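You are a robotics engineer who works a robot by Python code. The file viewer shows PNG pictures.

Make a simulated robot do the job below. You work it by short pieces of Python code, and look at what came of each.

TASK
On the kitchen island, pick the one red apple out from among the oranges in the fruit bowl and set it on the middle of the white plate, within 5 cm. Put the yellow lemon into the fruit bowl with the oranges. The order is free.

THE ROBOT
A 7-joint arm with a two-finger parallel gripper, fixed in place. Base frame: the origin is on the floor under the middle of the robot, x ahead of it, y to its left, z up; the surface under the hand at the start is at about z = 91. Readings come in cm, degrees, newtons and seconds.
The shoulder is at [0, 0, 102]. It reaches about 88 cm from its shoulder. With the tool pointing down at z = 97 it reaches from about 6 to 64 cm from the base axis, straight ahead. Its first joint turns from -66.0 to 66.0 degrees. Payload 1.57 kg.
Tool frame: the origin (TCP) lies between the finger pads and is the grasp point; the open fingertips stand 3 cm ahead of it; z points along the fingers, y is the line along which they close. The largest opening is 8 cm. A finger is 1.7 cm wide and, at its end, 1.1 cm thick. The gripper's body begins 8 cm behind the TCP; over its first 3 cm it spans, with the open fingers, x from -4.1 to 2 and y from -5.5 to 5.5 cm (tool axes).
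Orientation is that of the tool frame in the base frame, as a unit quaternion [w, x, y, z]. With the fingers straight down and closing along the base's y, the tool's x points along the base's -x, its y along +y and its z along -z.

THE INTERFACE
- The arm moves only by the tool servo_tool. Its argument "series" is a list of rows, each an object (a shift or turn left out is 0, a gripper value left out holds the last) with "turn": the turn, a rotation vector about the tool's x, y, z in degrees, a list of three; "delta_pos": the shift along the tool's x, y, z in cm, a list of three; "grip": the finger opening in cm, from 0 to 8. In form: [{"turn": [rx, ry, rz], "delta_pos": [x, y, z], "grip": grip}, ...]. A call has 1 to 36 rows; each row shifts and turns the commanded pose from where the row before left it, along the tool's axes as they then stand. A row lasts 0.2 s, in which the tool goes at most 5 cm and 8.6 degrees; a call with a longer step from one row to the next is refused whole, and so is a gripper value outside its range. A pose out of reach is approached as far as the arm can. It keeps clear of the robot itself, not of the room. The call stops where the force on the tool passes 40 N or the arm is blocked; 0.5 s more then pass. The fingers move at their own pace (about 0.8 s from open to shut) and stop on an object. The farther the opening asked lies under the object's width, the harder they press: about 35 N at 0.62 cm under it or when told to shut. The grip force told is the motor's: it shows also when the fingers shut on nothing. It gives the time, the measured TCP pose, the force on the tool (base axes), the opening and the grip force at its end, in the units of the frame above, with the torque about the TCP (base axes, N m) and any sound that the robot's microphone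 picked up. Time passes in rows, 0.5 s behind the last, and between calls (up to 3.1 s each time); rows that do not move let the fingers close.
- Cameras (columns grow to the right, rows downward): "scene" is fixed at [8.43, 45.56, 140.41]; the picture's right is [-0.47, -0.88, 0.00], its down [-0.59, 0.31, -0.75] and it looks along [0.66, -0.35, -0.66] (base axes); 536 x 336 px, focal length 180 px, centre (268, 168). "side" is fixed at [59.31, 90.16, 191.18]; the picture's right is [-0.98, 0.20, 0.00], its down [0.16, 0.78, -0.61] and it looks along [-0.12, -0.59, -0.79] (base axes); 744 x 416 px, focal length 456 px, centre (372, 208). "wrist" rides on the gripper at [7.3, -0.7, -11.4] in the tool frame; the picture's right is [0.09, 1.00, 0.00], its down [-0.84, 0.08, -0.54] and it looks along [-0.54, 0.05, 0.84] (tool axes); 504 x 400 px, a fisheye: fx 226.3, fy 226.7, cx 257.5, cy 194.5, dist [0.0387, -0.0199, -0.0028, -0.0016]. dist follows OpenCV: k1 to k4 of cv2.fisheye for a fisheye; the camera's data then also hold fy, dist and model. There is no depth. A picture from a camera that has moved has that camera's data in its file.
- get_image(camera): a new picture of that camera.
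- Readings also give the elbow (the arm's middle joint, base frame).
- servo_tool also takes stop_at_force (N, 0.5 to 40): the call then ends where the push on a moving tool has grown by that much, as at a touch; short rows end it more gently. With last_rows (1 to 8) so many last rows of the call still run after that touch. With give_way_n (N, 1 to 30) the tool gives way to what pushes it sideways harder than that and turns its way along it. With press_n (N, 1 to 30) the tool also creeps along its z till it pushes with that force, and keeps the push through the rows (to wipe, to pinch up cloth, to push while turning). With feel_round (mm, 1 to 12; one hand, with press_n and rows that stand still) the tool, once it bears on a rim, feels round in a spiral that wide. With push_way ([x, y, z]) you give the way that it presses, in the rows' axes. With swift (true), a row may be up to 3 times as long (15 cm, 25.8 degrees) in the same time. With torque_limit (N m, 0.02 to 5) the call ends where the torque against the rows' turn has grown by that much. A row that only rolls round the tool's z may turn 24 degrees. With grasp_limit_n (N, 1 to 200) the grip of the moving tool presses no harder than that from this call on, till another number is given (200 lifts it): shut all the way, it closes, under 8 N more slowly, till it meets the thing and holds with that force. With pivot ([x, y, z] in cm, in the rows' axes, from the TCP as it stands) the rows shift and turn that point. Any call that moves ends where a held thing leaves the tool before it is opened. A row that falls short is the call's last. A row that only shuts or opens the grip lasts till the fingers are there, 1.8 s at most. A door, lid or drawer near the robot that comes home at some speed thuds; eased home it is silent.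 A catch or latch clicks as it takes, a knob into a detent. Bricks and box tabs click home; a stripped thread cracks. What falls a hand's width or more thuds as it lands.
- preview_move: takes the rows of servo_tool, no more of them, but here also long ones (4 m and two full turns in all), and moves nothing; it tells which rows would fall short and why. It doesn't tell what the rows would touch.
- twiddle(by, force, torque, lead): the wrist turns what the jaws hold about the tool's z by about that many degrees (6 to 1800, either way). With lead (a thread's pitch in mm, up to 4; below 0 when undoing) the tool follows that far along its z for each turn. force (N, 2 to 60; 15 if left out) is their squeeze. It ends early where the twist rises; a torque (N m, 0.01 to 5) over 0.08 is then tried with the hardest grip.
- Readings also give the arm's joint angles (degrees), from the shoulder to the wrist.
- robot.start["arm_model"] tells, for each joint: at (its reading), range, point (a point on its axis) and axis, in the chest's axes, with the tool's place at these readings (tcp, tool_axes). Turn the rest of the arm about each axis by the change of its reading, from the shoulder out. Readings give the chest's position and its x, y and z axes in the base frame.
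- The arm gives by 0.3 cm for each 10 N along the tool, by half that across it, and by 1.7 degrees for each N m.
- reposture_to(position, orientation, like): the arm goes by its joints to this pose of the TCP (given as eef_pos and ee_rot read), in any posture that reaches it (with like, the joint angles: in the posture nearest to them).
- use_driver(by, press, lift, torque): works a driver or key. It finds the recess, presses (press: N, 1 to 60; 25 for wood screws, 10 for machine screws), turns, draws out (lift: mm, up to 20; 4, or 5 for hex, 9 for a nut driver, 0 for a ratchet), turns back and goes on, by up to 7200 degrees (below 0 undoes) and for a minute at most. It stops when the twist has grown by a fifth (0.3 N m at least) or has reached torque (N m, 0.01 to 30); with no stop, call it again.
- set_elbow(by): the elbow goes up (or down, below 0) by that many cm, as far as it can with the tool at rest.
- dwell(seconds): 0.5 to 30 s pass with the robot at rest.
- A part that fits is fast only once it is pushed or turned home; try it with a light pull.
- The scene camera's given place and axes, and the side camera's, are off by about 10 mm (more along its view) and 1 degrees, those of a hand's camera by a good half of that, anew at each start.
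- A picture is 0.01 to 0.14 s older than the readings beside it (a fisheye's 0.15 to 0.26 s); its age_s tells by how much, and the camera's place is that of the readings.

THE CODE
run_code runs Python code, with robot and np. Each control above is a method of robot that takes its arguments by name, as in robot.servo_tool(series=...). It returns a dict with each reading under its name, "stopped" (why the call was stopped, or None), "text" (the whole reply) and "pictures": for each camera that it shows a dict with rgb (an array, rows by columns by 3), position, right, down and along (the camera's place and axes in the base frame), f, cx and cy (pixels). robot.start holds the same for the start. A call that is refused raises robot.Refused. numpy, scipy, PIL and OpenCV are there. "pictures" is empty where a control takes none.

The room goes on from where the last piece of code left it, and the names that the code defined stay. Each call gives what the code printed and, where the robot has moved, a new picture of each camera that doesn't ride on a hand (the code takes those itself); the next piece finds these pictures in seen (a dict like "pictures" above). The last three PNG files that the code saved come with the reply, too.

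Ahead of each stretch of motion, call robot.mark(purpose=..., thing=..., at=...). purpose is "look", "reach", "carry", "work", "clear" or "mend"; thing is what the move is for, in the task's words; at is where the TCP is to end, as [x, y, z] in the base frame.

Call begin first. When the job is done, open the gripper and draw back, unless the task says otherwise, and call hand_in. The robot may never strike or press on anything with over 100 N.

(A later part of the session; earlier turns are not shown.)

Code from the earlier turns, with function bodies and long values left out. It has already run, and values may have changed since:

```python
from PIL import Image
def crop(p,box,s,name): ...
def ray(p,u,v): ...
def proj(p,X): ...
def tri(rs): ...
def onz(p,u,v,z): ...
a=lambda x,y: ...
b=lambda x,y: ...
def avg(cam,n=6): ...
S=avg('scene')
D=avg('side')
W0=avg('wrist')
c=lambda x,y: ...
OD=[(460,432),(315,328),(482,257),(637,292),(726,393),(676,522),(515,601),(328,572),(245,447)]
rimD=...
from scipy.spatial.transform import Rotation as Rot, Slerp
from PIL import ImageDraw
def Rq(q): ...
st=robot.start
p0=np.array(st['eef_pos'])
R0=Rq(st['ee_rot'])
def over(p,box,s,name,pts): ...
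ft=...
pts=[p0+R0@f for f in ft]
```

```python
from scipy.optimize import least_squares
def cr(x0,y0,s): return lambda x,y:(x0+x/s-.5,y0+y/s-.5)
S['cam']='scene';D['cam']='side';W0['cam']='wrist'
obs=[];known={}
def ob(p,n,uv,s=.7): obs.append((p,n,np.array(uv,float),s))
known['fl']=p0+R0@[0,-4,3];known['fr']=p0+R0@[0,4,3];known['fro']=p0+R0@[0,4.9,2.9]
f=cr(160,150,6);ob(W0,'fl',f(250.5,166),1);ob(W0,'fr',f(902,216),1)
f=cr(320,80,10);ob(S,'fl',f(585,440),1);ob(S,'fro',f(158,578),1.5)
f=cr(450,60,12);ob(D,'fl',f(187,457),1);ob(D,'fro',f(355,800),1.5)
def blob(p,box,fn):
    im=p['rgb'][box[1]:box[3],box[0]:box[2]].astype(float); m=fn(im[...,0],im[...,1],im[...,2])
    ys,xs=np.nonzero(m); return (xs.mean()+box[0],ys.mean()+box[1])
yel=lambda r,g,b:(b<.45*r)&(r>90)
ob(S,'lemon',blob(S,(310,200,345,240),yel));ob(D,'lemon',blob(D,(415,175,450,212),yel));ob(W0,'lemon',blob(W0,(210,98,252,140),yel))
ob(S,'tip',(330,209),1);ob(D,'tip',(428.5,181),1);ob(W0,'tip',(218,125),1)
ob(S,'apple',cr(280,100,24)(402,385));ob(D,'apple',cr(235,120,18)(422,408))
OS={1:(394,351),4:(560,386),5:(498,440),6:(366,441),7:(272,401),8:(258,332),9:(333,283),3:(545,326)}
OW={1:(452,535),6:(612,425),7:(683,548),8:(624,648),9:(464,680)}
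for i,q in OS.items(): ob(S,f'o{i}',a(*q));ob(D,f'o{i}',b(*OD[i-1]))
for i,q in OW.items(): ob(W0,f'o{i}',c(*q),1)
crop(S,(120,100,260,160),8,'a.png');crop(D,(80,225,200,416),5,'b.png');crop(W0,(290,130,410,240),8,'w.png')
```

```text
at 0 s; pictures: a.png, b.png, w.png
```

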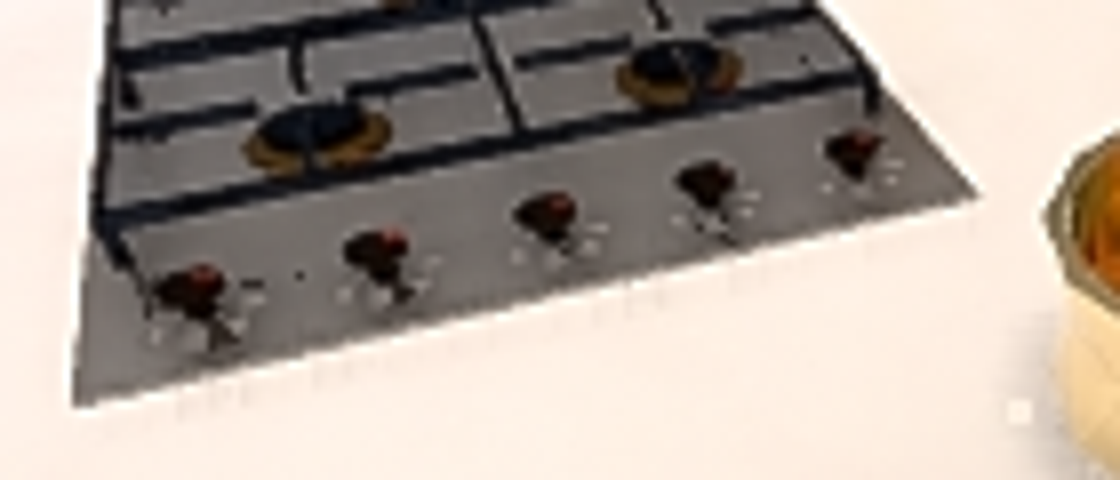

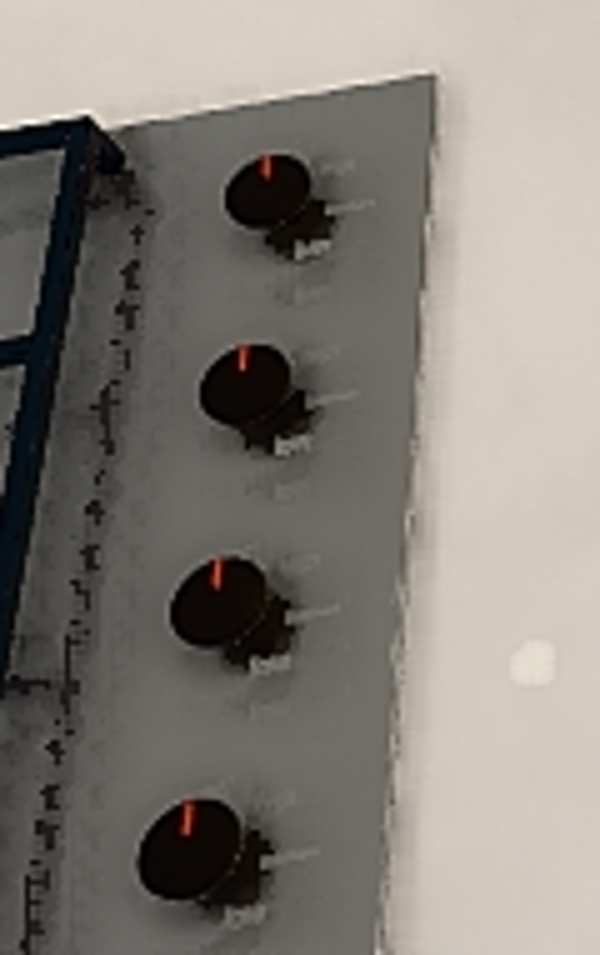

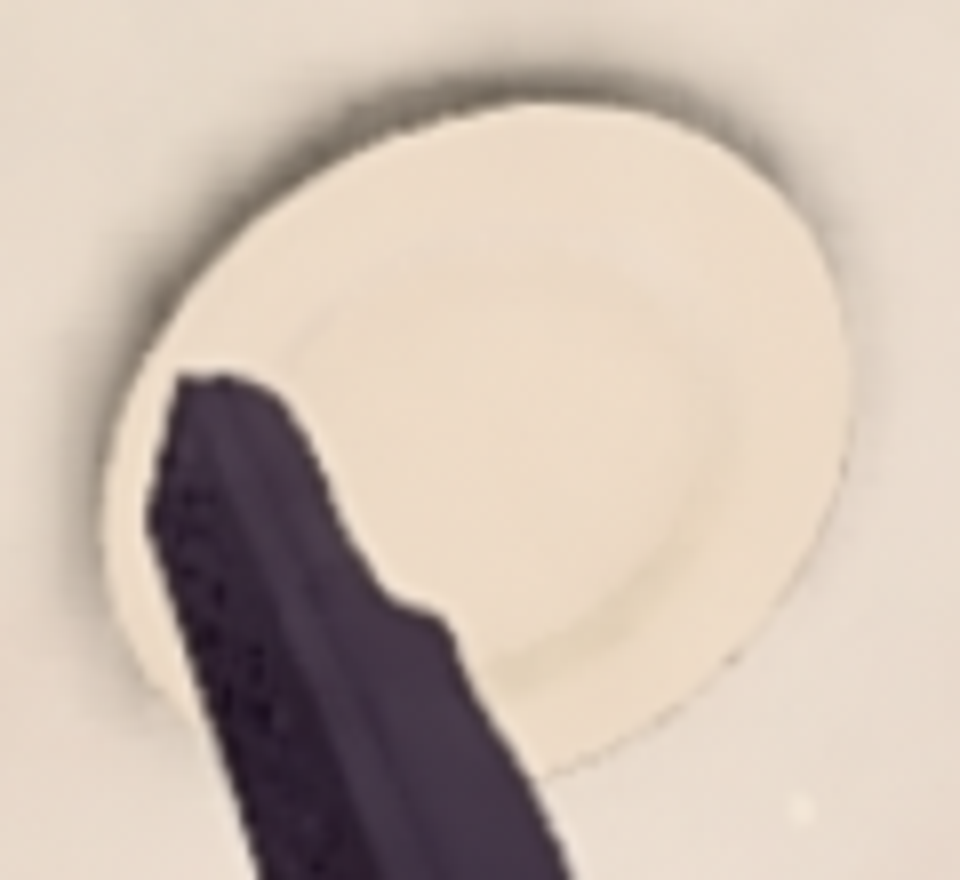

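```python
fs=cr(120,100,8);fd=cr(80,225,5)
ob(S,'hob',fs(982,197));ob(D,'hob',fd(436,72))
for i,(s_,d_) in enumerate([((868,138),(267,166)),((722,171),(244,357)),((562,203),(218,574)),((391,240),(188,818))]):
    ob(S,f'k{i}',fs(*s_));ob(D,f'k{i}',fd(*d_))
rim=[]
f=cr(290,130,8); rim+=[(W0,f(*q)) for q in [(104,510),(140,375),(250,225),(400,135),(560,102),(720,145),(820,255),(852,400),(810,555),(733,660),(600,755)]]
f=cr(140,170,5); rim+=[(S,f(*q)) for q in [(75,370),(110,245),(225,137),(370,96),(500,150),(552,260),(500,410),(380,497),(260,516),(130,473)]]
f=cr(330,160,4); rim+=[(D,f(*q)) for q in [(68,620),(130,477),(295,410),(470,480),(540,640),(470,800),(315,856),(135,782)]]
sph=[]  # (picture,name,uv) outline points of spheres
def corr(p,E=None):
    e=(E or EE)[p['cam']]; q=dict(p)
    M=np.array([p['right'],p['down'],p['along']]).T
    q['position']=p['position']+M@e[:3]; M2=M@Rot.from_rotvec(np.radians(e[3:])).as_matrix()
    q['right'],q['down'],q['along']=M2.T; return q
cams=['scene','side','wrist']
def BA(verbose=True):
    global EE,PT,PL
    names=sorted({o[1] for o in obs if o[1] not in known})
    x0=np.concatenate([np.zeros(18),[42,49,93,13]]+[tri([ray(o[0],*o[2]) for o in obs if o[1]==n])[0] for n in names])
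    def un(x):
        return {k:x[6*i:6*i+6] for i,k in enumerate(cams)},x[18:22],{**known,**{n:x[22+3*i:25+3*i] for i,n in enumerate(names)}}
    def res(x):
        E,pl,pt=un(x);r=[];cc={}
        def g(p):
            if id(p) not in cc: cc[id(p)]=corr(p,E)
            return cc[id(p)]
        for k in cams:
            s=.6 if k=='wrist' else 1; r+=list(E[k]/(s*np.array([.7,.7,1.2,.7,.7,.7])))
        for p,n,uv,s in obs: r+=list((proj(g(p),pt[n])-uv)/s)
        for p,uv in rim:
            o,d=ray(g(p),*uv);X=o+d*(pl[2]-o[2])/d[2]; r.append((np.linalg.norm(X[:2]-pl[:2])-pl[3])/.25)
        r.append((pt['hob'][2]-91.3)/.6)
        return np.array(r)
    so=least_squares(res,x0,loss='soft_l1');EE,PL,PT=un(so.x)
    if verbose:
        print('cost',so.cost,len(so.fun));print({k:v.round(2) for k,v in EE.items()});print('plate',PL.round(2))
        for n in PT: print(n,np.round(PT[n],2),[tuple((proj(corr(o[0]),PT[n])-o[2]).round(1).tolist()) for o in obs if o[1]==n])
BA()
```

```text
cost 10.87032128763532 138
{'scene': array([ 0.09,  0.16, -0.62, -0.21, -0.07, -0.39]), 'side': array([ 0.55,  0.06,  0.7 , -0.3 ,  0.33,  0.25]), 'wrist': array([ 0.21, -0.68, -0.11,  0.62, -0.02,  0.18])}
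plate [42.05 48.91 93.03 13.48]
fl [ 22.92  18.05 126.95] [(0.2, 0.0), (-0.2, 0.4), (0.4, 0.3)]
fr [ 22.92  26.05 126.95] [(-0.1, 0.0)]
fro [ 22.92  26.95 127.05] [(0.6, -0.4), (0.9, -0.6)]
apple [ 70.26  -1.56 104.25] [(0.3, -0.3), (0.0, 0.2)]
hob [97.24 15.46 91.28] [(0.1, -0.2), (0.0, 0.1)]
k0 [103.97  21.43  94.  ] [(-0.1, 0.1), (-0.0, -0.1)]
k1 [104.01  31.86  93.9 ] [(0.0, -0.0), (0.0, 0.0)]
k2 [103.92  42.52  94.06] [(-0.0, 0.0), (-0.0, -0.0)]
k3 [103.92  53.02  94.06] [(0.1, -0.1), (0.0, 0.0)]
lemon [26.13 16.82 93.77] [(-0.2, -0.2), (-0.1, -0.0), (0.0, -0.2)]
o1 [69.5   4.03 98.54] [(0.3, 0.3), (0.0, 0.1), (-0.1, 0.9)]
o3 [67.7  -6.76 98.73] [(-0.0, 0.0), (-0.0, -0.0)]
o4 [60.78 -2.76 98.89] [(0.0, -0.0), (0.0, 0.0)]
o5 [57.53  4.34 98.85] [(-0.0, 0.0), (-0.0, -0.0)]
o6 [60.6  11.71 99.11] [(-0.1, 0.2), (0.1, 0.0), (-0.3, 0.4)]
o7 [67.86 14.3  98.74] [(-0.3, -0.1), (-0.0, -0.1), (-0.1, -0.4)]
o8 [75.55 11.28 98.95] [(-0.2, 0.0), (0.0, 0.0), (-0.3, 0.0)]
o9 [78.81  3.61 99.35] [(-0.1, -0.1), (-0.1, -0.2), (0.3, -0.5)]
tip [27.19 14.72 96.75] [(0.7, -0.2), (-0.6, 0.0), (0.5, -0.2)]
at 0 s; pictures: none, as the robot has not moved
```

```python
RD=np.diag([-1.,1,-1])
def ori(yaw,tilt=0,az=None):
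    az=yaw if az is None else az
    ax=np.array([np.sin(np.radians(az)),-np.cos(np.radians(az)),0])
    return Rot.from_rotvec(ax*np.radians(tilt)).as_matrix()@Rot.from_euler('z',yaw,degrees=True).as_matrix()@RD
cur=dict(p=p0.copy(),R=R0.copy())
def upd(r):
    cur['p']=np.array(r['eef_pos']);cur['R']=Rq(r['ee_rot']);cur['r']=r
    print(r['text']);return r
def torows(poses,p=None,R=None):
    p=cur['p'] if p is None else p;R=cur['R'] if R is None else R;rows=[]
    for q,Q in poses:
        rows.append(dict(delta_pos=(R.T@(q-p)).round(4).tolist(),turn=np.degrees(Rot.from_matrix(R.T@Q).as_rotvec()).round(4).tolist()));p,R=q,Q
    return rows
from scipy.interpolate import BSpline
def path(ctrl,R1,vmax=3.6,wmax=6,p=None,R=None,rw=(0,1),nmin=3):
    p=cur['p'] if p is None else np.array(p,float);R=cur['R'] if R is None else R
    C=np.array([p]+list(ctrl),float);k=min(2,len(C)-1)
    t=np.r_[[0]*k,np.linspace(0,1,len(C)-k+1),[1]*k];X=BSpline(t,C,k)(np.linspace(0,1,600))
    L=np.r_[0,np.cumsum(np.linalg.norm(np.diff(X,axis=0),axis=1))]
    sl=Slerp([0,1],Rot.from_matrix([R,R1]))
    for n in range(nmin,80):
        tt=(np.arange(n)+.5)/n; v=np.sin(np.minimum(1,np.minimum(tt,1-tt)/.3)*np.pi/2); s=np.cumsum(v)/v.sum()
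        u=np.clip((s-rw[0])/(rw[1]-rw[0]),0,1)
        if rw!=(0,1): u=u*u*(3-2*u)
        poses=[(np.array([np.interp(si*L[-1],L,X[:,j]) for j in range(3)]),sl(ui).as_matrix()) for si,ui in zip(s,u)]
        rows=torows(poses,p,R)
        if max(np.linalg.norm(r['delta_pos']) for r in rows)<=vmax and max(np.linalg.norm(r['turn']) for r in rows)<=wmax: return rows
PT['o2']=onz(corr(D),*b(*OD[1]),98.9)
OC=np.array([PT[f'o{i}'] for i in range(1,10)])
Dc=corr(D)
for i in range(9):
    d=OC[i]-Dc['position'];z=d@Dc['along'];print(i+1,round(OD and [90,87,85,85,88,91,95,94,92][i]/6*z/Dc['f']*z/np.linalg.norm(d),2),end='; ')
so=least_squares(lambda X:np.linalg.norm(OC[[0,4,5]]-X,axis=1)-6.85,[63,6,103]);LP=so.x;print('\npocket',LP, PT['o2'])
def fing(w): return np.array([[x,s*(w/2+y),z] for s in(-1,1) for x in(-.85,0,.85) for y in(0,.55,1.1) for z in(3,2.5,2,1,0,-1,-2)])
def clr(p,R,w,C=None,r=3.95):
    C=OC if C is None else C
    F=p+fing(w)@R.T;return round(float((np.linalg.norm(F[:,None]-C[None],axis=2)-r).min()),2)
for yaw in(0,-10,-20,-30):
    R=ori(yaw,22);print(yaw,[clr(LP-R[:,2]*1.6,R,w) for w in(5.8,7,8)])
for yaw in(-20,-30,-40,-50):
    R=ori(yaw,40);print('apple',yaw,[clr(PT['apple']-R[:,2]*d,R,8) for d in(2,1.5,1,0)])
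print('stem',tri([ray(corr(S),*cr(280,100,24)(350,245)),ray(Dc,*cr(235,120,18)(350,335))]))
RL=ori(-35);RB=ori(-15,22);RA=ori(-38,40)
seq=[(np.array([26.1,16.85,104]),RL),(np.array([26.1,16.85,95.4]),RL),(np.array([30,16,112]),RL),(LP-RB[:,2]*11,RB),(LP-RB[:,2]*1.6,RB),(PT['apple']-RA[:,2]*10,RA),(PT['apple']-RA[:,2]*1.5,RA),(PT['apple']-RA[:,2]*1.5+[-2,2,8],RA),(np.array([42,48.9,97]),ori(40,30))]
print(robot.preview_move(series=torows(seq))['text'])
```

```text
1 3.92; 2 3.83; 3 3.88; 4 3.88; 5 3.93; 6 3.91; 7 3.97; 8 3.88; 9 3.88; 
pocket [ 63.63251855   6.03122832 101.45590237] [75.57 -3.51 98.9 ]
0 [-0.65, -0.91, -1.05]
-10 [-0.08, -0.2, -0.23]
-20 [0.53, 0.53, 0.34]
-30 [0.33, 0.3, 0.3]
apple -20 [0.35, 0.04, -0.23, -0.6]
apple -30 [0.33, -0.06, -0.43, -1.05]
apple -40 [0.51, 0.06, -0.39, -1.22]
apple -50 [0.87, 0.38, -0.1, -1.06]
stem (array([ 70.83,  -0.36, 106.96]), [0.08, 0.08])
every row is in reach
at 0 s; pictures: scene, side
```

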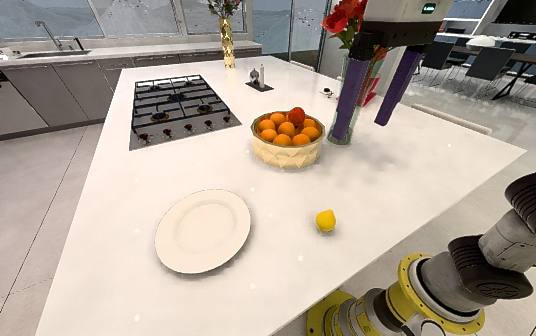

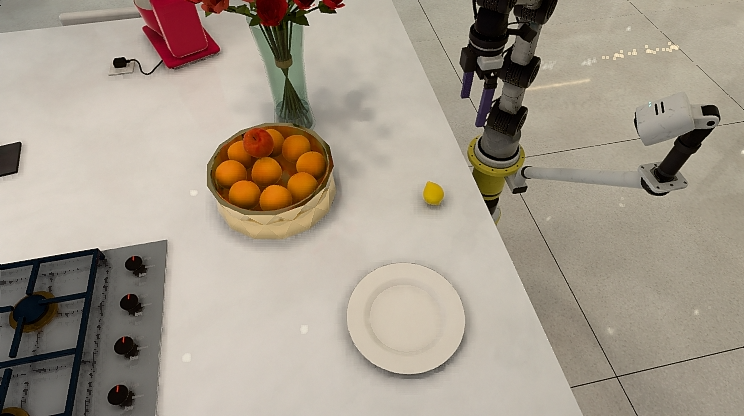

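```python
robot.mark(purpose='reach',thing='yellow lemon',at=[26.1,16.85,95.4])
rows=path([[26.1,16.85,114],[26.1,16.85,103.5]],RL);print(len(rows))
r=upd(robot.servo_tool(series=rows))
def wr(n=4):
    p=avg('wrist',n);p['cam']='wrist';p['tp']=cur['p'].copy();p['tR']=cur['R'].copy();return p
W1=wr()
over(corr(W1),(0,0,504,400),2,'w.png',[PT['lemon'],PT['tip']])
```

```text
10
time: 2.4
eef_pos: [26.16, 16.69, 103.43]
ee_rot: [-0.001, 0.3, 0.954, -0.001]
contact_force: [0.6, -0.8, 0.0]
ft_torque: [-0.01, -0.01, -0.03]
width: 8.0
grip_force: 0.1
joint angles: [-32.5, -3.1, 12.4, 112.3, 0.0, 58.5, 67.4]
elbow: [4.16, 2.47, 138.26]
joints allow a turn about the tool's z of: [100.0, -240.0]
chest position: [0.04, 0.03, 101.97]
chest axes: [[1.0, 0.0, 0.0], [0.0, 1.0, 0.0], [0.0, 0.0, 1.0]]
at 2 s; pictures: scene, side, w.png
```

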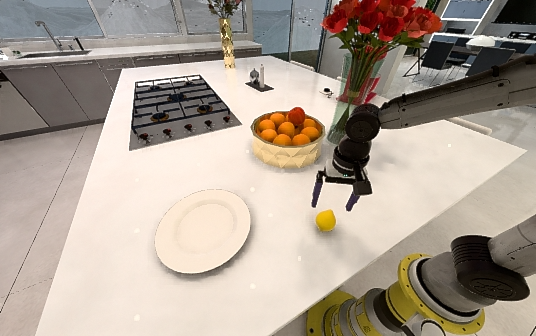

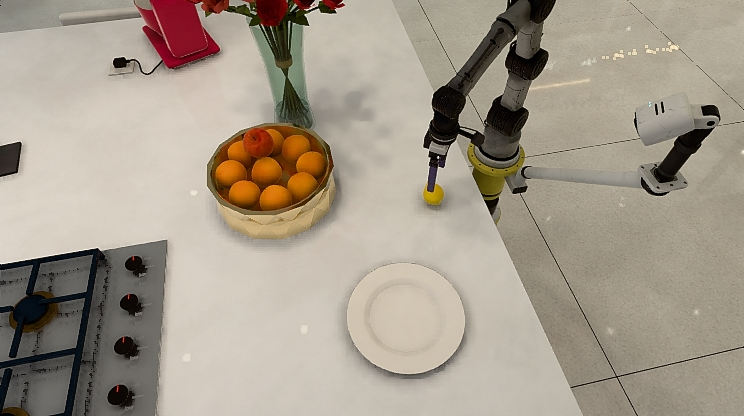

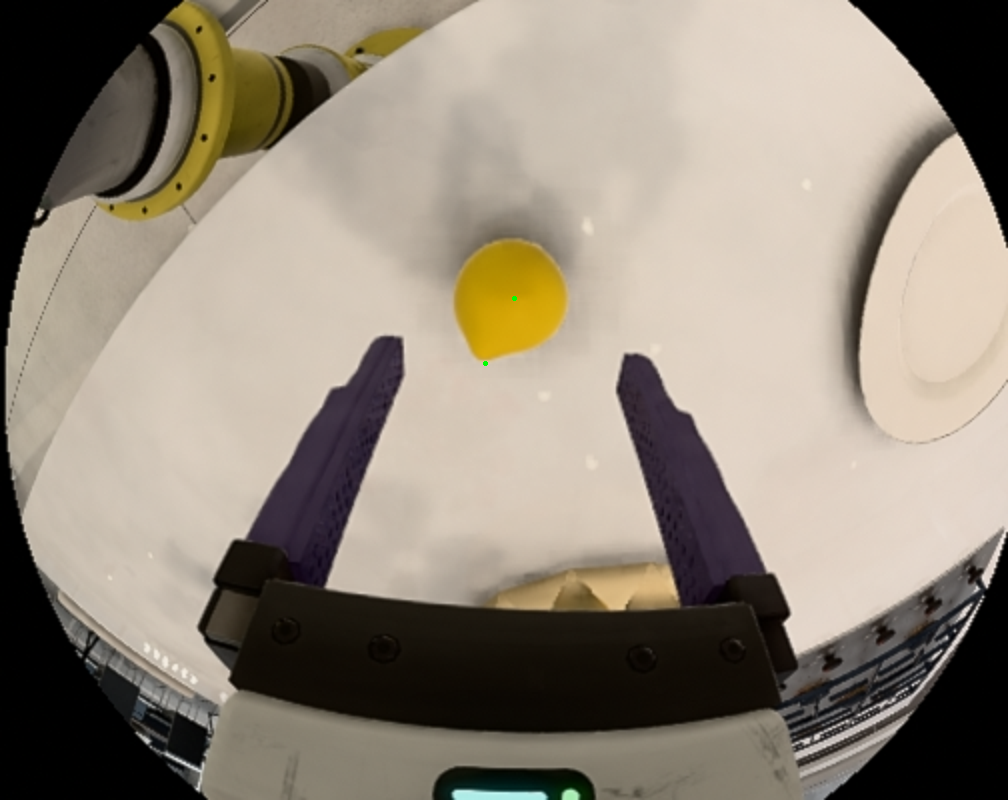

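```python
S1=avg('scene');S1['cam']='scene'
ob(W1,'lemon',blob(W1,(220,110,292,190),yel),1.2);ob(W1,'tip',(240,178),2)
f=cr(0,0,2); rim+=[(W1,f(*q)) for q in [(920,443),(870,405),(860,340),(878,250),(915,177)]]
BA(False);print(PT['lemon'],PT['apple'],PL,EE['wrist'])
L=onz(corr(W1),255,147.5,93.7);print(L)
G=np.array([L[0],L[1],95.3])
robot.mark(purpose='reach',thing='yellow lemon',at=G.tolist())
rows=path([G],RL,vmax=2.2)+[dict(grip=0)]
r=upd(robot.servo_tool(series=rows,grasp_limit_n=18))
W2=wr();over(corr(W2),(0,0,504,400),2,'w.png',[PT['lemon']])
```

```text
[26.04599113 16.5524402  93.32395181] [ 70.56965718  -1.92367158 103.81924498] [42.05265247 48.94023174 92.41939942 13.59570996] [ 0.2852054  -0.5591342  -0.25950549  0.98735942 -0.27297817  0.1108062 ]
[25.88 16.75 93.7 ]
time: 5.4
eef_pos: [26.0, 16.7, 95.49]
ee_rot: [0.0, 0.299, 0.954, 0.0]
contact_force: [0.0, -0.5, -0.2]
ft_torque: [-0.02, -0.02, 0.01]
width: 5.5
grip_force: 15.9
joint angles: [-32.6, 0.2, 19.9, 117.2, -0.1, 42.8, 67.5]
elbow: [7.5, 5.01, 136.87]
joints allow a turn about the tool's z of: [100.0, -240.0]
chest position: [0.04, 0.03, 101.97]
chest axes: [[1.0, 0.0, 0.0], [0.0, 1.0, 0.0], [0.0, 0.0, 1.0]]
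at 5 s; pictures: scene, side, w.png
```

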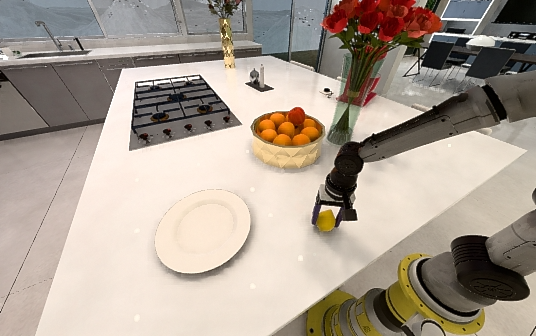

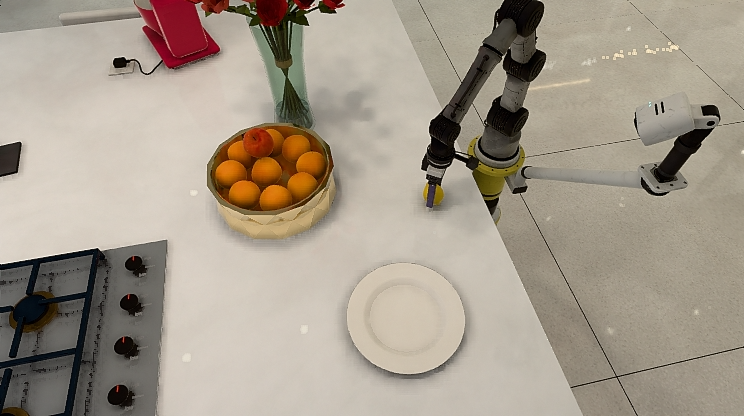

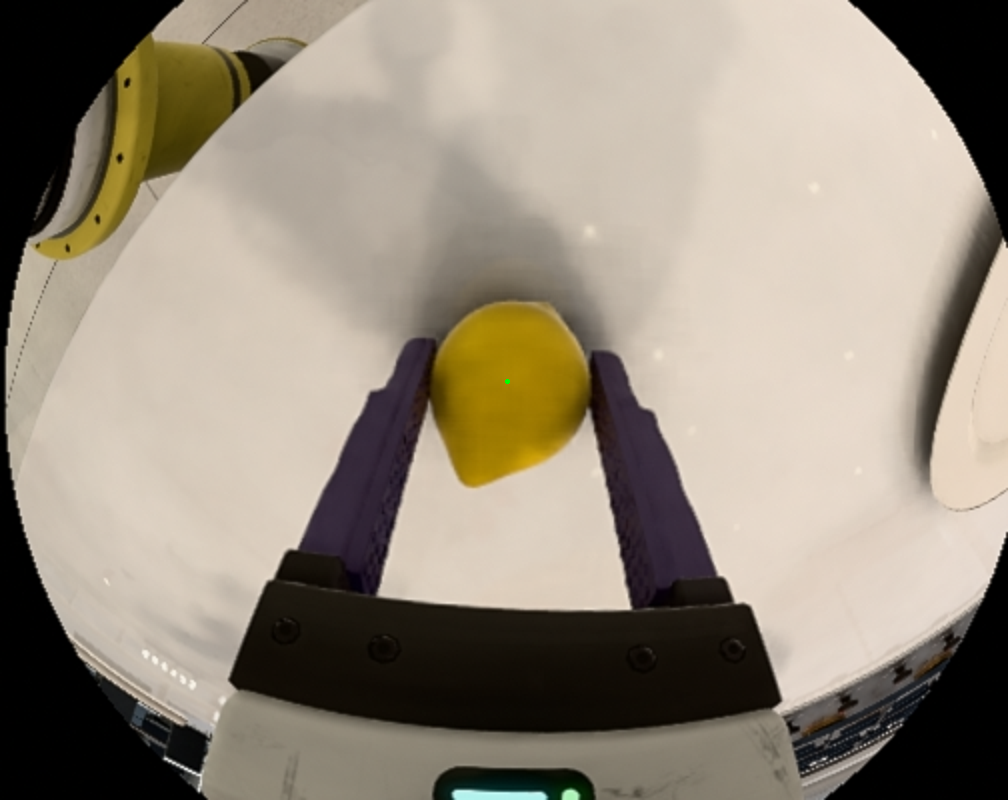

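```python
RB=ori(-22,25)
pre=LP-RB[:,2]*10.5
robot.mark(purpose='carry',thing='yellow lemon',at=(LP-RB[:,2]*2).round(1).tolist())
rows=path([[26.5,16.6,110],[44,13,116],pre-RB[:,2]*5,pre],RB,vmax=4,rw=(.08,.92));print(len(rows),robot.preview_move(series=rows)['text'])
r=upd(robot.servo_tool(series=rows))
W3=wr();over(corr(W3),(0,0,504,400),2,'w.png',[PT[k] for k in PT if k[0] in 'oa'])
crop(W3,(100,40,420,320),4,'a.png')
```

```text
16 every row is in reach
time: 9.0
eef_pos: [59.44, 7.53, 110.85]
ee_rot: [0.214, 0.193, 0.957, -0.043]
contact_force: [-0.7, -0.3, -1.3]
ft_torque: [-0.02, 0.02, -0.01]
width: 5.47
grip_force: 16.9
joint angles: [-12.4, 32.5, 2.1, 61.5, -15.6, 63.7, 39.4]
elbow: [22.5, 4.6, 131.38]
joints allow a turn about the tool's z of: [130.0, -210.0]
chest position: [0.04, 0.03, 101.97]
chest axes: [[1.0, 0.0, 0.0], [0.0, 1.0, 0.0], [0.0, 0.0, 1.0]]
at 9 s; pictures: scene, side, w.png, a.png
```

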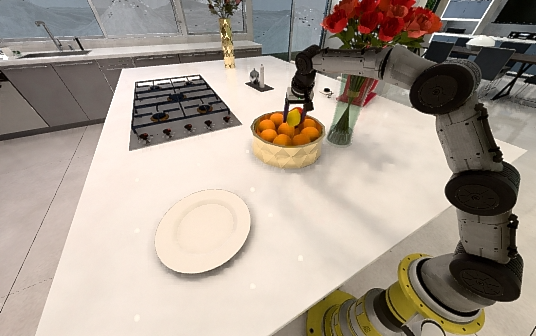

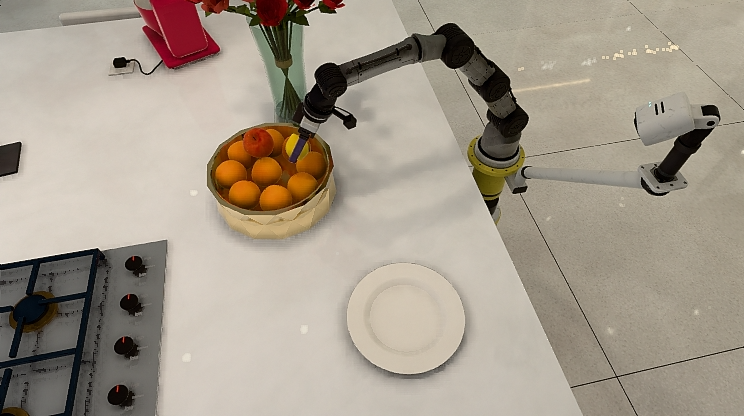

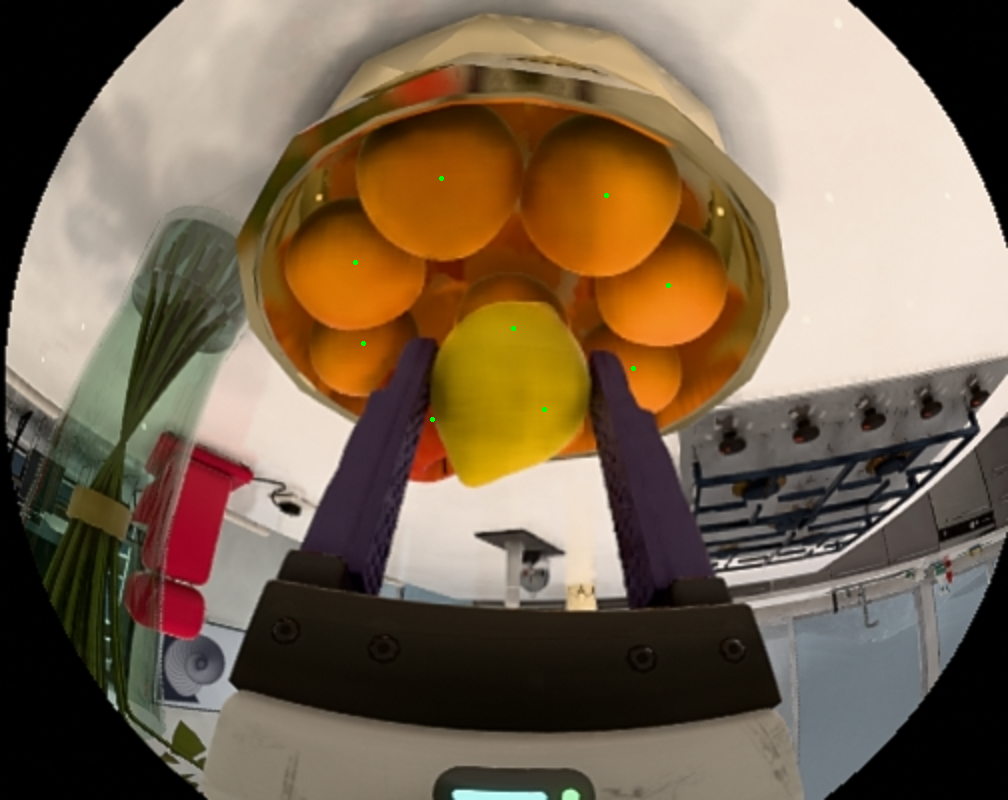

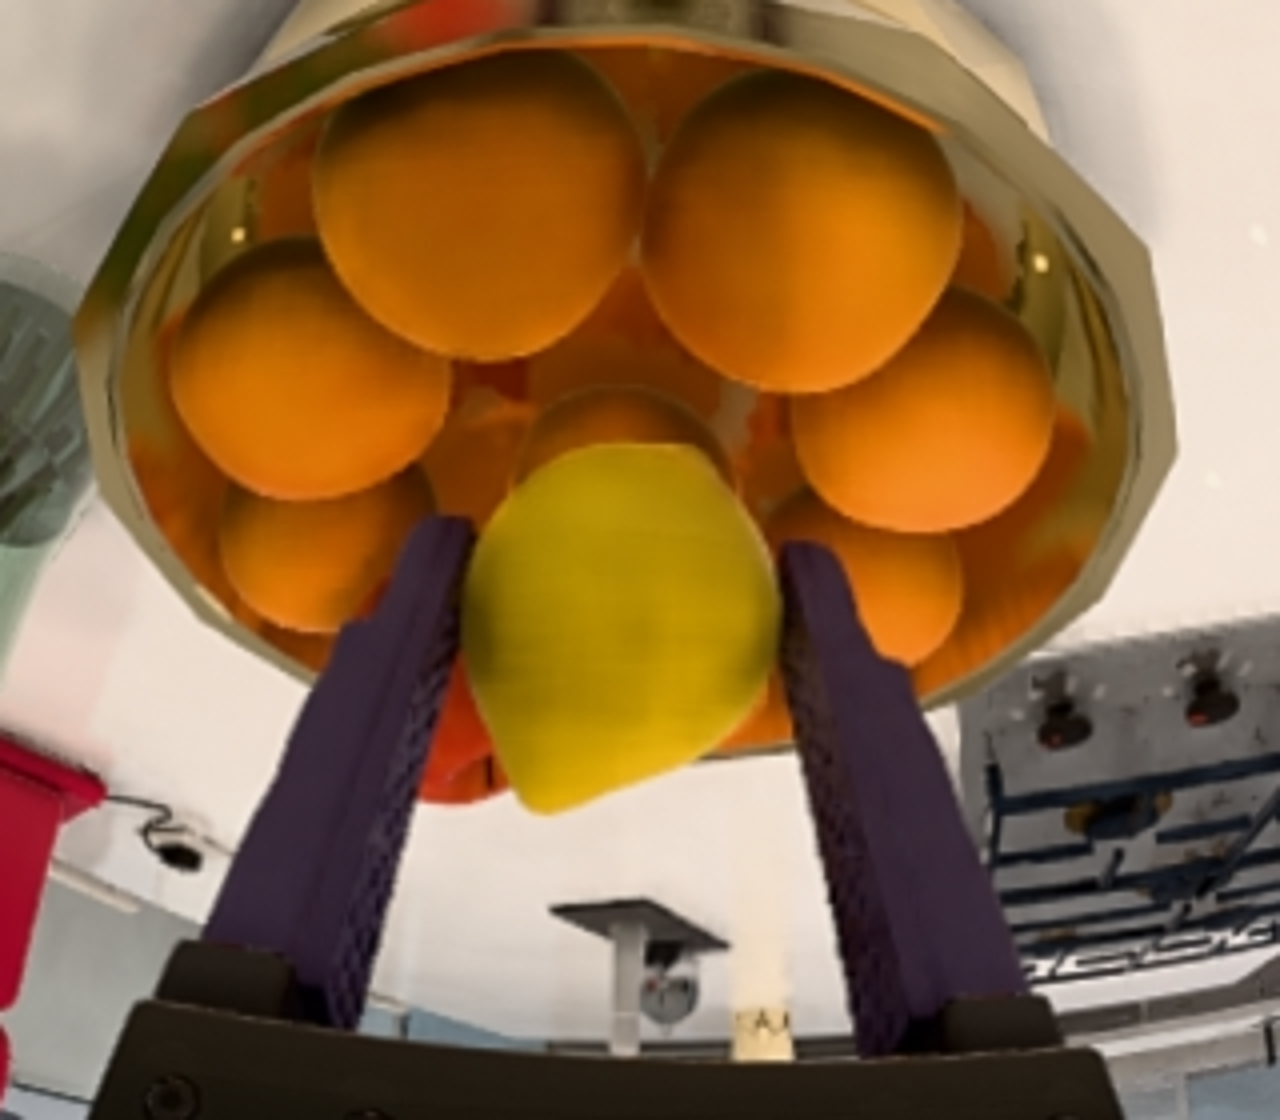

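```python
def cone(p,uvs):
    ds=np.array([ray(p,*q)[1] for q in uvs]);n=np.linalg.lstsq(ds,np.ones(len(ds)),rcond=None)[0]
    al=np.arccos(1/np.linalg.norm(n));n/=np.linalg.norm(n)
    return proj(p,p['position']+n*20),al,n
f=cr(100,40,4)
outl={5:[(313,185),(350,295),(480,360),(600,305),(645,190),(610,85)],6:[(641,240),(690,350),(800,392),(915,330),(962,220),(690,115)],4:[(171,370),(210,460),(310,499),(410,460),(450,380),(215,275),(290,238)],7:[(792,420),(835,500),(925,531),(1015,490),(1053,405),(1020,322)],3:[(220,545),(250,605),(320,632),(425,485)],1:[(530,435),(575,395),(630,385),(690,405),(728,460),(511,485)]}
for i,q in outl.items():
    uv,al,n=cone(W3,[f(*t) for t in q]);ob(W3,f'o{i}',uv,1 if i not in(1,3) else 2);print(i,uv.round(1),np.sin(al)*np.linalg.norm(PT[f'o{i}']-corr(W3)['position']))
ob(W3,'k0',f(1046,738),1);ob(W3,'k1',f(1196,715),1)
BA()
PT['o2']=onz(corr(D),*b(*OD[1]),np.mean([PT[f'o{i}'][2] for i in range(3,10)]))
OC=np.array([PT[f'o{i}'] for i in range(1,10)])
LP=least_squares(lambda X:np.linalg.norm(OC[[0,4,5]]-X,axis=1)-6.75,[63,6,103]).x;print(LP)
for yaw in(-18,-22,-26):
    R=ori(yaw,25);print(yaw,[clr(LP-R[:,2]*2,R,w) for w in(5.5,7,8)])
```

```text
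5 [219.6  88.1] 4.036760718810964
6 [298.9  97.8] 3.887786876124173
4 [177.5 131.6] 4.008991755931785
7 [329.4 139.9] 3.933663101863782
3 [180.7 170.6] 3.9259362651096072
1 [255.2 163.6] 3.7354280729866525
cost 15.917382210933624 163
{'scene': array([-0.03,  0.13, -0.63, -0.45,  0.21, -0.45]), 'side': array([ 0.41,  0.12,  0.22, -0.33,  0.33,  0.29]), 'wrist': array([ 0.32, -0.54, -0.26,  1.04, -0.42,  0.29])}
plate [42.14 48.87 92.38 13.59]
fl [ 22.92  18.05 126.95] [(0.7, 0.1), (-0.4, 0.1), (0.6, 0.2)]
fr [ 22.92  26.05 126.95] [(-0.5, -0.2)]
fro [ 22.92  26.95 127.05] [(0.6, -0.8), (1.0, -0.8)]
apple [ 70.59  -2.17 103.66] [(0.3, -0.3), (0.0, 0.2)]
hob [97.81 15.06 90.67] [(-0.1, -0.6), (0.1, 0.0)]
k0 [104.82  20.83  93.  ] [(0.0, 0.1), (-0.0, -0.0), (0.0, 0.0)]
k1 [104.82  31.45  93.  ] [(-0.0, -0.2), (0.0, 0.0), (-0.0, -0.1)]
k2 [104.77  42.2   93.07] [(0.0, -0.0), (0.0, 0.0)]
k3 [104.8   52.83  93.05] [(0.1, -0.1), (0.0, 0.0)]
lemon [26.05 16.52 93.23] [(-0.3, -0.1), (-0.0, -0.2), (-0.2, 0.2), (-0.1, -0.7)]
o1 [69.84  3.45 97.87] [(0.3, 0.3), (0.0, 0.1), (0.1, 0.8), (-0.2, -0.0)]
o3 [68.01 -7.45 98.03] [(-0.0, 0.1), (0.0, 0.0), (-0.1, 0.3)]
o4 [61.04 -3.2  98.42] [(-0.2, -0.3), (-0.1, 0.0), (-0.2, -0.2)]
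o5 [57.68  3.95 98.29] [(-0.2, 0.1), (0.2, 0.1), (-0.1, 0.2)]
o6 [60.91 11.11 98.4 ] [(0.1, 0.2), (-0.2, -0.1), (-0.6, 0.2), (0.3, -0.2)]
o7 [68.21 13.61 97.76] [(0.1, 0.3), (0.0, -0.0), (-0.6, -1.3), (0.4, 0.5)]
o8 [75.96 10.75 98.25] [(-0.1, -0.0), (0.0, 0.0), (-0.2, -0.0)]
o9 [79.25  2.97 98.63] [(-0.0, -0.1), (-0.1, -0.2), (0.4, -0.5)]
tip [27.07 14.44 96.18] [(0.6, 0.2), (-0.3, 0.1), (0.6, -0.2), (-0.3, 0.9)]
[ 63.90787301   5.41178073 100.43208724]
-18 [0.29, 0.24, 0.11]
-22 [0.53, 0.52, 0.16]
-26 [0.61, 0.6, 0.18]
at 9 s; pictures: none, as the robot has not moved
```

```python
RB=ori(-24,25)
T=LP-RB[:,2]*2.05
robot.mark(purpose='carry',thing='yellow lemon',at=T.round(1).tolist())
r=upd(robot.servo_tool(series=path([T+[-.6,.2,5],T+[0,0,2.0]],RB,vmax=2.4)))
r=upd(robot.servo_tool(series=path([T+[0,0,-.7]],RB,vmax=.4),stop_at_force=2.0))
W4=wr();over(corr(W4),(0,0,504,400),2,'w.png',[PT[k] for k in PT if k[0] in 'oa'])
crop(avg('side'),(190,100,360,250),6,'b.png')
```

```text
time: 10.4
eef_pos: [63.04, 5.91, 104.24]
ee_rot: [0.215, 0.199, 0.955, -0.045]
contact_force: [-0.6, 0.6, -0.7]
ft_torque: [0.0, 0.03, 0.02]
width: 5.47
grip_force: 16.8
joint angles: [-10.0, 38.6, 4.8, 59.5, -16.3, 56.7, 40.0]
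elbow: [26.03, 4.54, 127.98]
joints allow a turn about the tool's z of: [130.0, -210.0]
chest position: [0.04, 0.03, 101.97]
chest axes: [[1.0, 0.0, 0.0], [0.0, 1.0, 0.0], [0.0, 0.0, 1.0]]
time: 12.4
eef_pos: [63.12, 5.9, 102.68]
ee_rot: [0.21, 0.203, 0.955, -0.044]
contact_force: [-0.7, 0.1, -1.1]
ft_torque: [0.02, 0.02, 0.03]
width: 5.47
grip_force: 17.4
joint angles: [-9.9, 39.1, 5.6, 60.1, -16.3, 55.4, 40.8]
elbow: [26.23, 4.69, 127.65]
joints allow a turn about the tool's z of: [130.0, -210.0]
chest position: [0.04, 0.03, 101.97]
chest axes: [[1.0, 0.0, 0.0], [0.0, 1.0, 0.0], [0.0, 0.0, 1.0]]
stopped in row 7: the force on the tool changed by as much as was asked; the commanded pose now lies on the row's line, as far along as the tool got
at 12 s; pictures: scene, side, w.png, b.png
```

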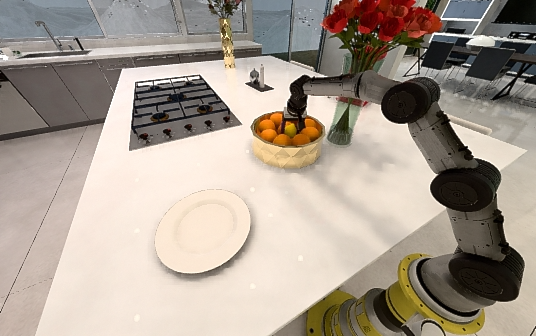

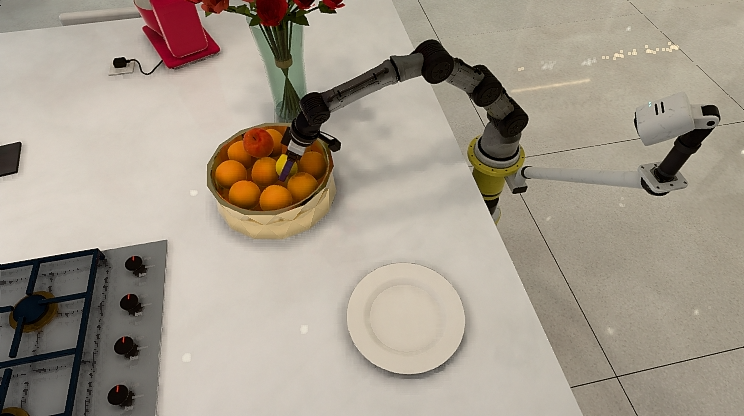

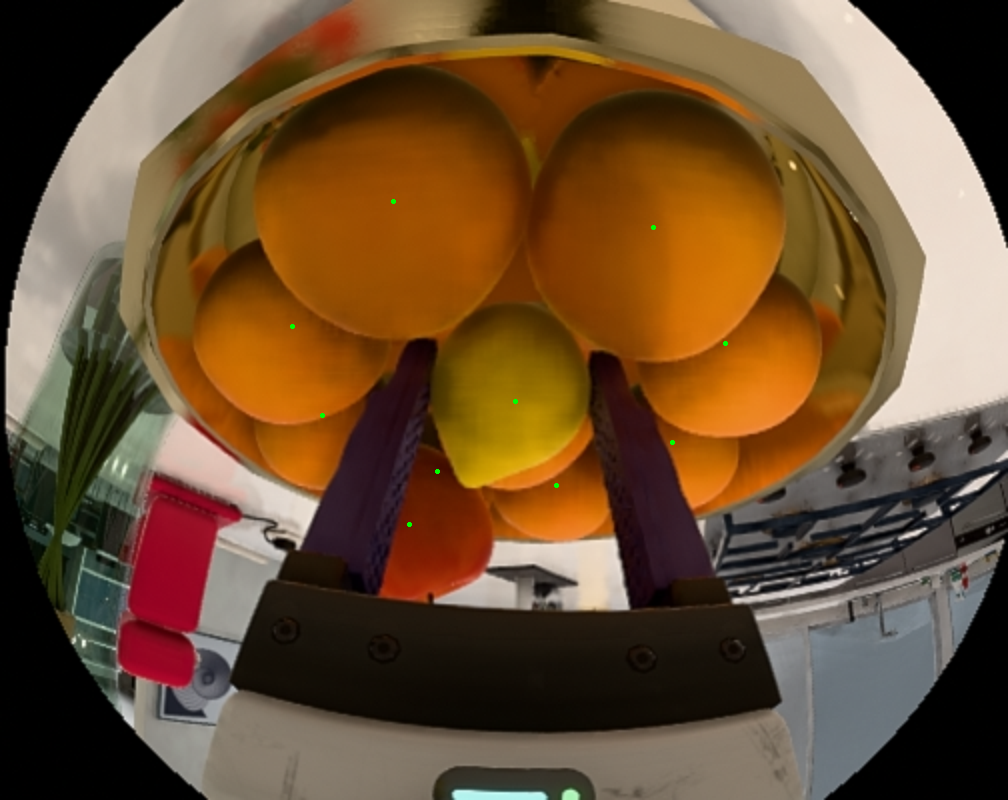

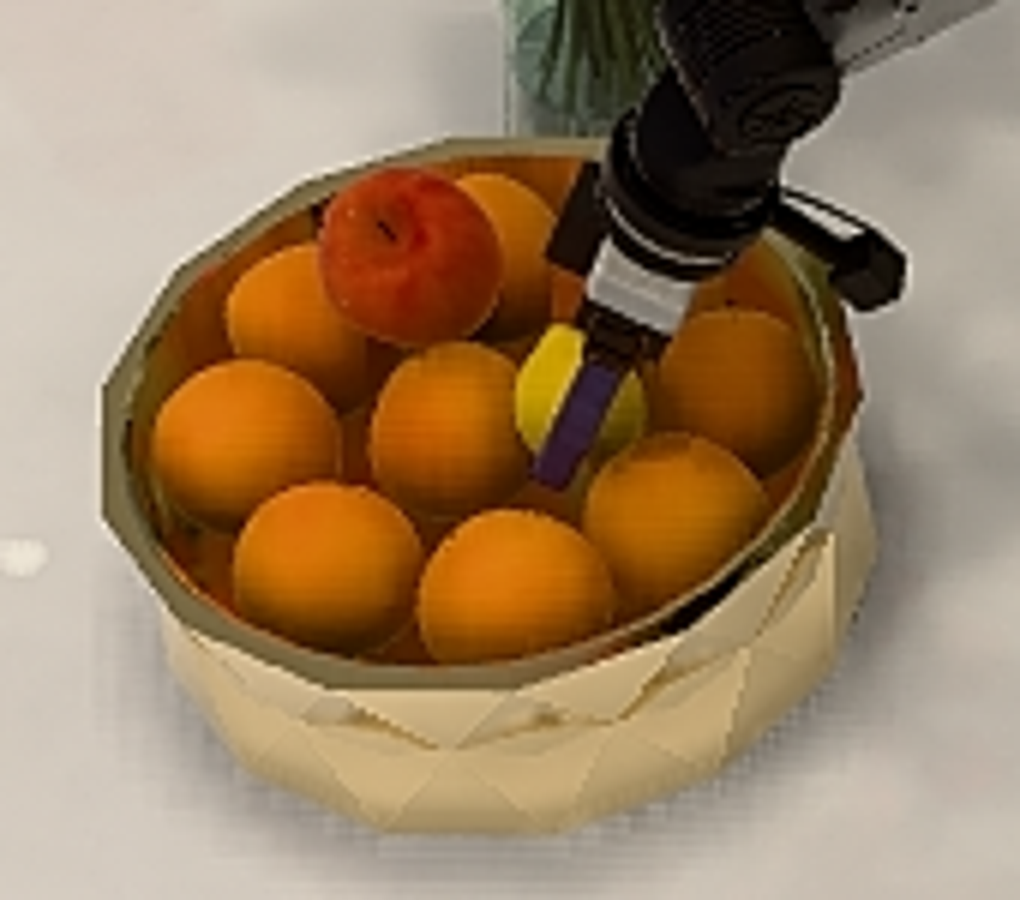

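```python
RA=ori(-38,35);A=PT['apple'].copy()
LEM=cur['p']+cur['R'][:,2]*2.05
preA=A-RA[:,2]*9.5
def sim(rows,p=None,R=None):
    p=(cur['p'] if p is None else p).copy();R=cur['R'] if R is None else R;out=[]
    for q in rows:
        p=p+R@np.array(q.get('delta_pos',[0,0,0]));R=R@Rot.from_rotvec(np.radians(q.get('turn',[0,0,0]))).as_matrix();out.append((p,R))
    return out
rows=path([cur['p']-cur['R'][:,2]*5+[.5,0,0],[62.3,5,112.3],preA],RA,vmax=2.2,rw=(.25,1))
for q,Q in sim(rows): print(q.round(1),clr(q,Q,7),clr(q,Q,8,A[None],3.9),clr(q,Q,7,LEM[None],2.8))
print(robot.preview_move(series=rows)['text'])
if min(clr(q,Q,8,A[None],3.9) for q,Q in sim(rows))>1.2:
    rows[3]['grip']=8
    robot.mark(purpose='clear',thing='yellow lemon',at=cur['p'].round(1).tolist())
    r=robot.servo_tool(series=[dict(grip=7)]);print(r['width'],r['contact_force'],r['stopped'])
    robot.mark(purpose='reach',thing='red apple',at=(A-RA[:,2]*1.8).round(1).tolist())
    r=upd(robot.servo_tool(series=rows))
    W5=wr();over(corr(W5),(0,0,504,400),2,'w.png',[PT[k] for k in PT if k[0] in 'oa'])
    crop(W5,(180,85,330,215),8,'a.png')
```

```text
[ 63.    6.  103.2] 0.82 4.83 0.68
[ 62.5   6.2 104.7] 1.18 4.92 0.86
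[ 62.1   6.3 106.7] 2.37 5.28 1.89
[ 61.9   6.1 108.7] 4.16 5.82 3.14
[ 62.2   5.5 110.6] 6.1 6.23 4.41
[ 63.4   4.1 111.5] 6.6 5.7 5.21
[ 64.8   2.7 111.7] 6.6 4.79 5.93
[ 65.9   1.6 111.5] 6.6 4.05 6.57
[ 66.3   1.2 111.4] 6.63 3.73 6.82
every row is in reach
7.03 [-0.2, 0.2, 0.2] None
time: 15.2
eef_pos: [66.45, 1.03, 111.55]
ee_rot: [0.284, 0.307, 0.903, -0.095]
contact_force: [-1.0, 0.0, 0.0]
ft_torque: [-0.01, 0.06, 0.03]
width: 7.99
grip_force: 0.1
joint angles: [-8.7, 45.0, -0.9, 44.9, -26.6, 67.4, 51.5]
elbow: [27.99, 4.42, 126.39]
joints allow a turn about the tool's z of: [120.0, -220.0]
chest position: [0.04, 0.03, 101.97]
chest axes: [[1.0, 0.0, 0.0], [0.0, 1.0, 0.0], [0.0, 0.0, 1.0]]
at 15 s; pictures: scene, side, w.png, a.png
```

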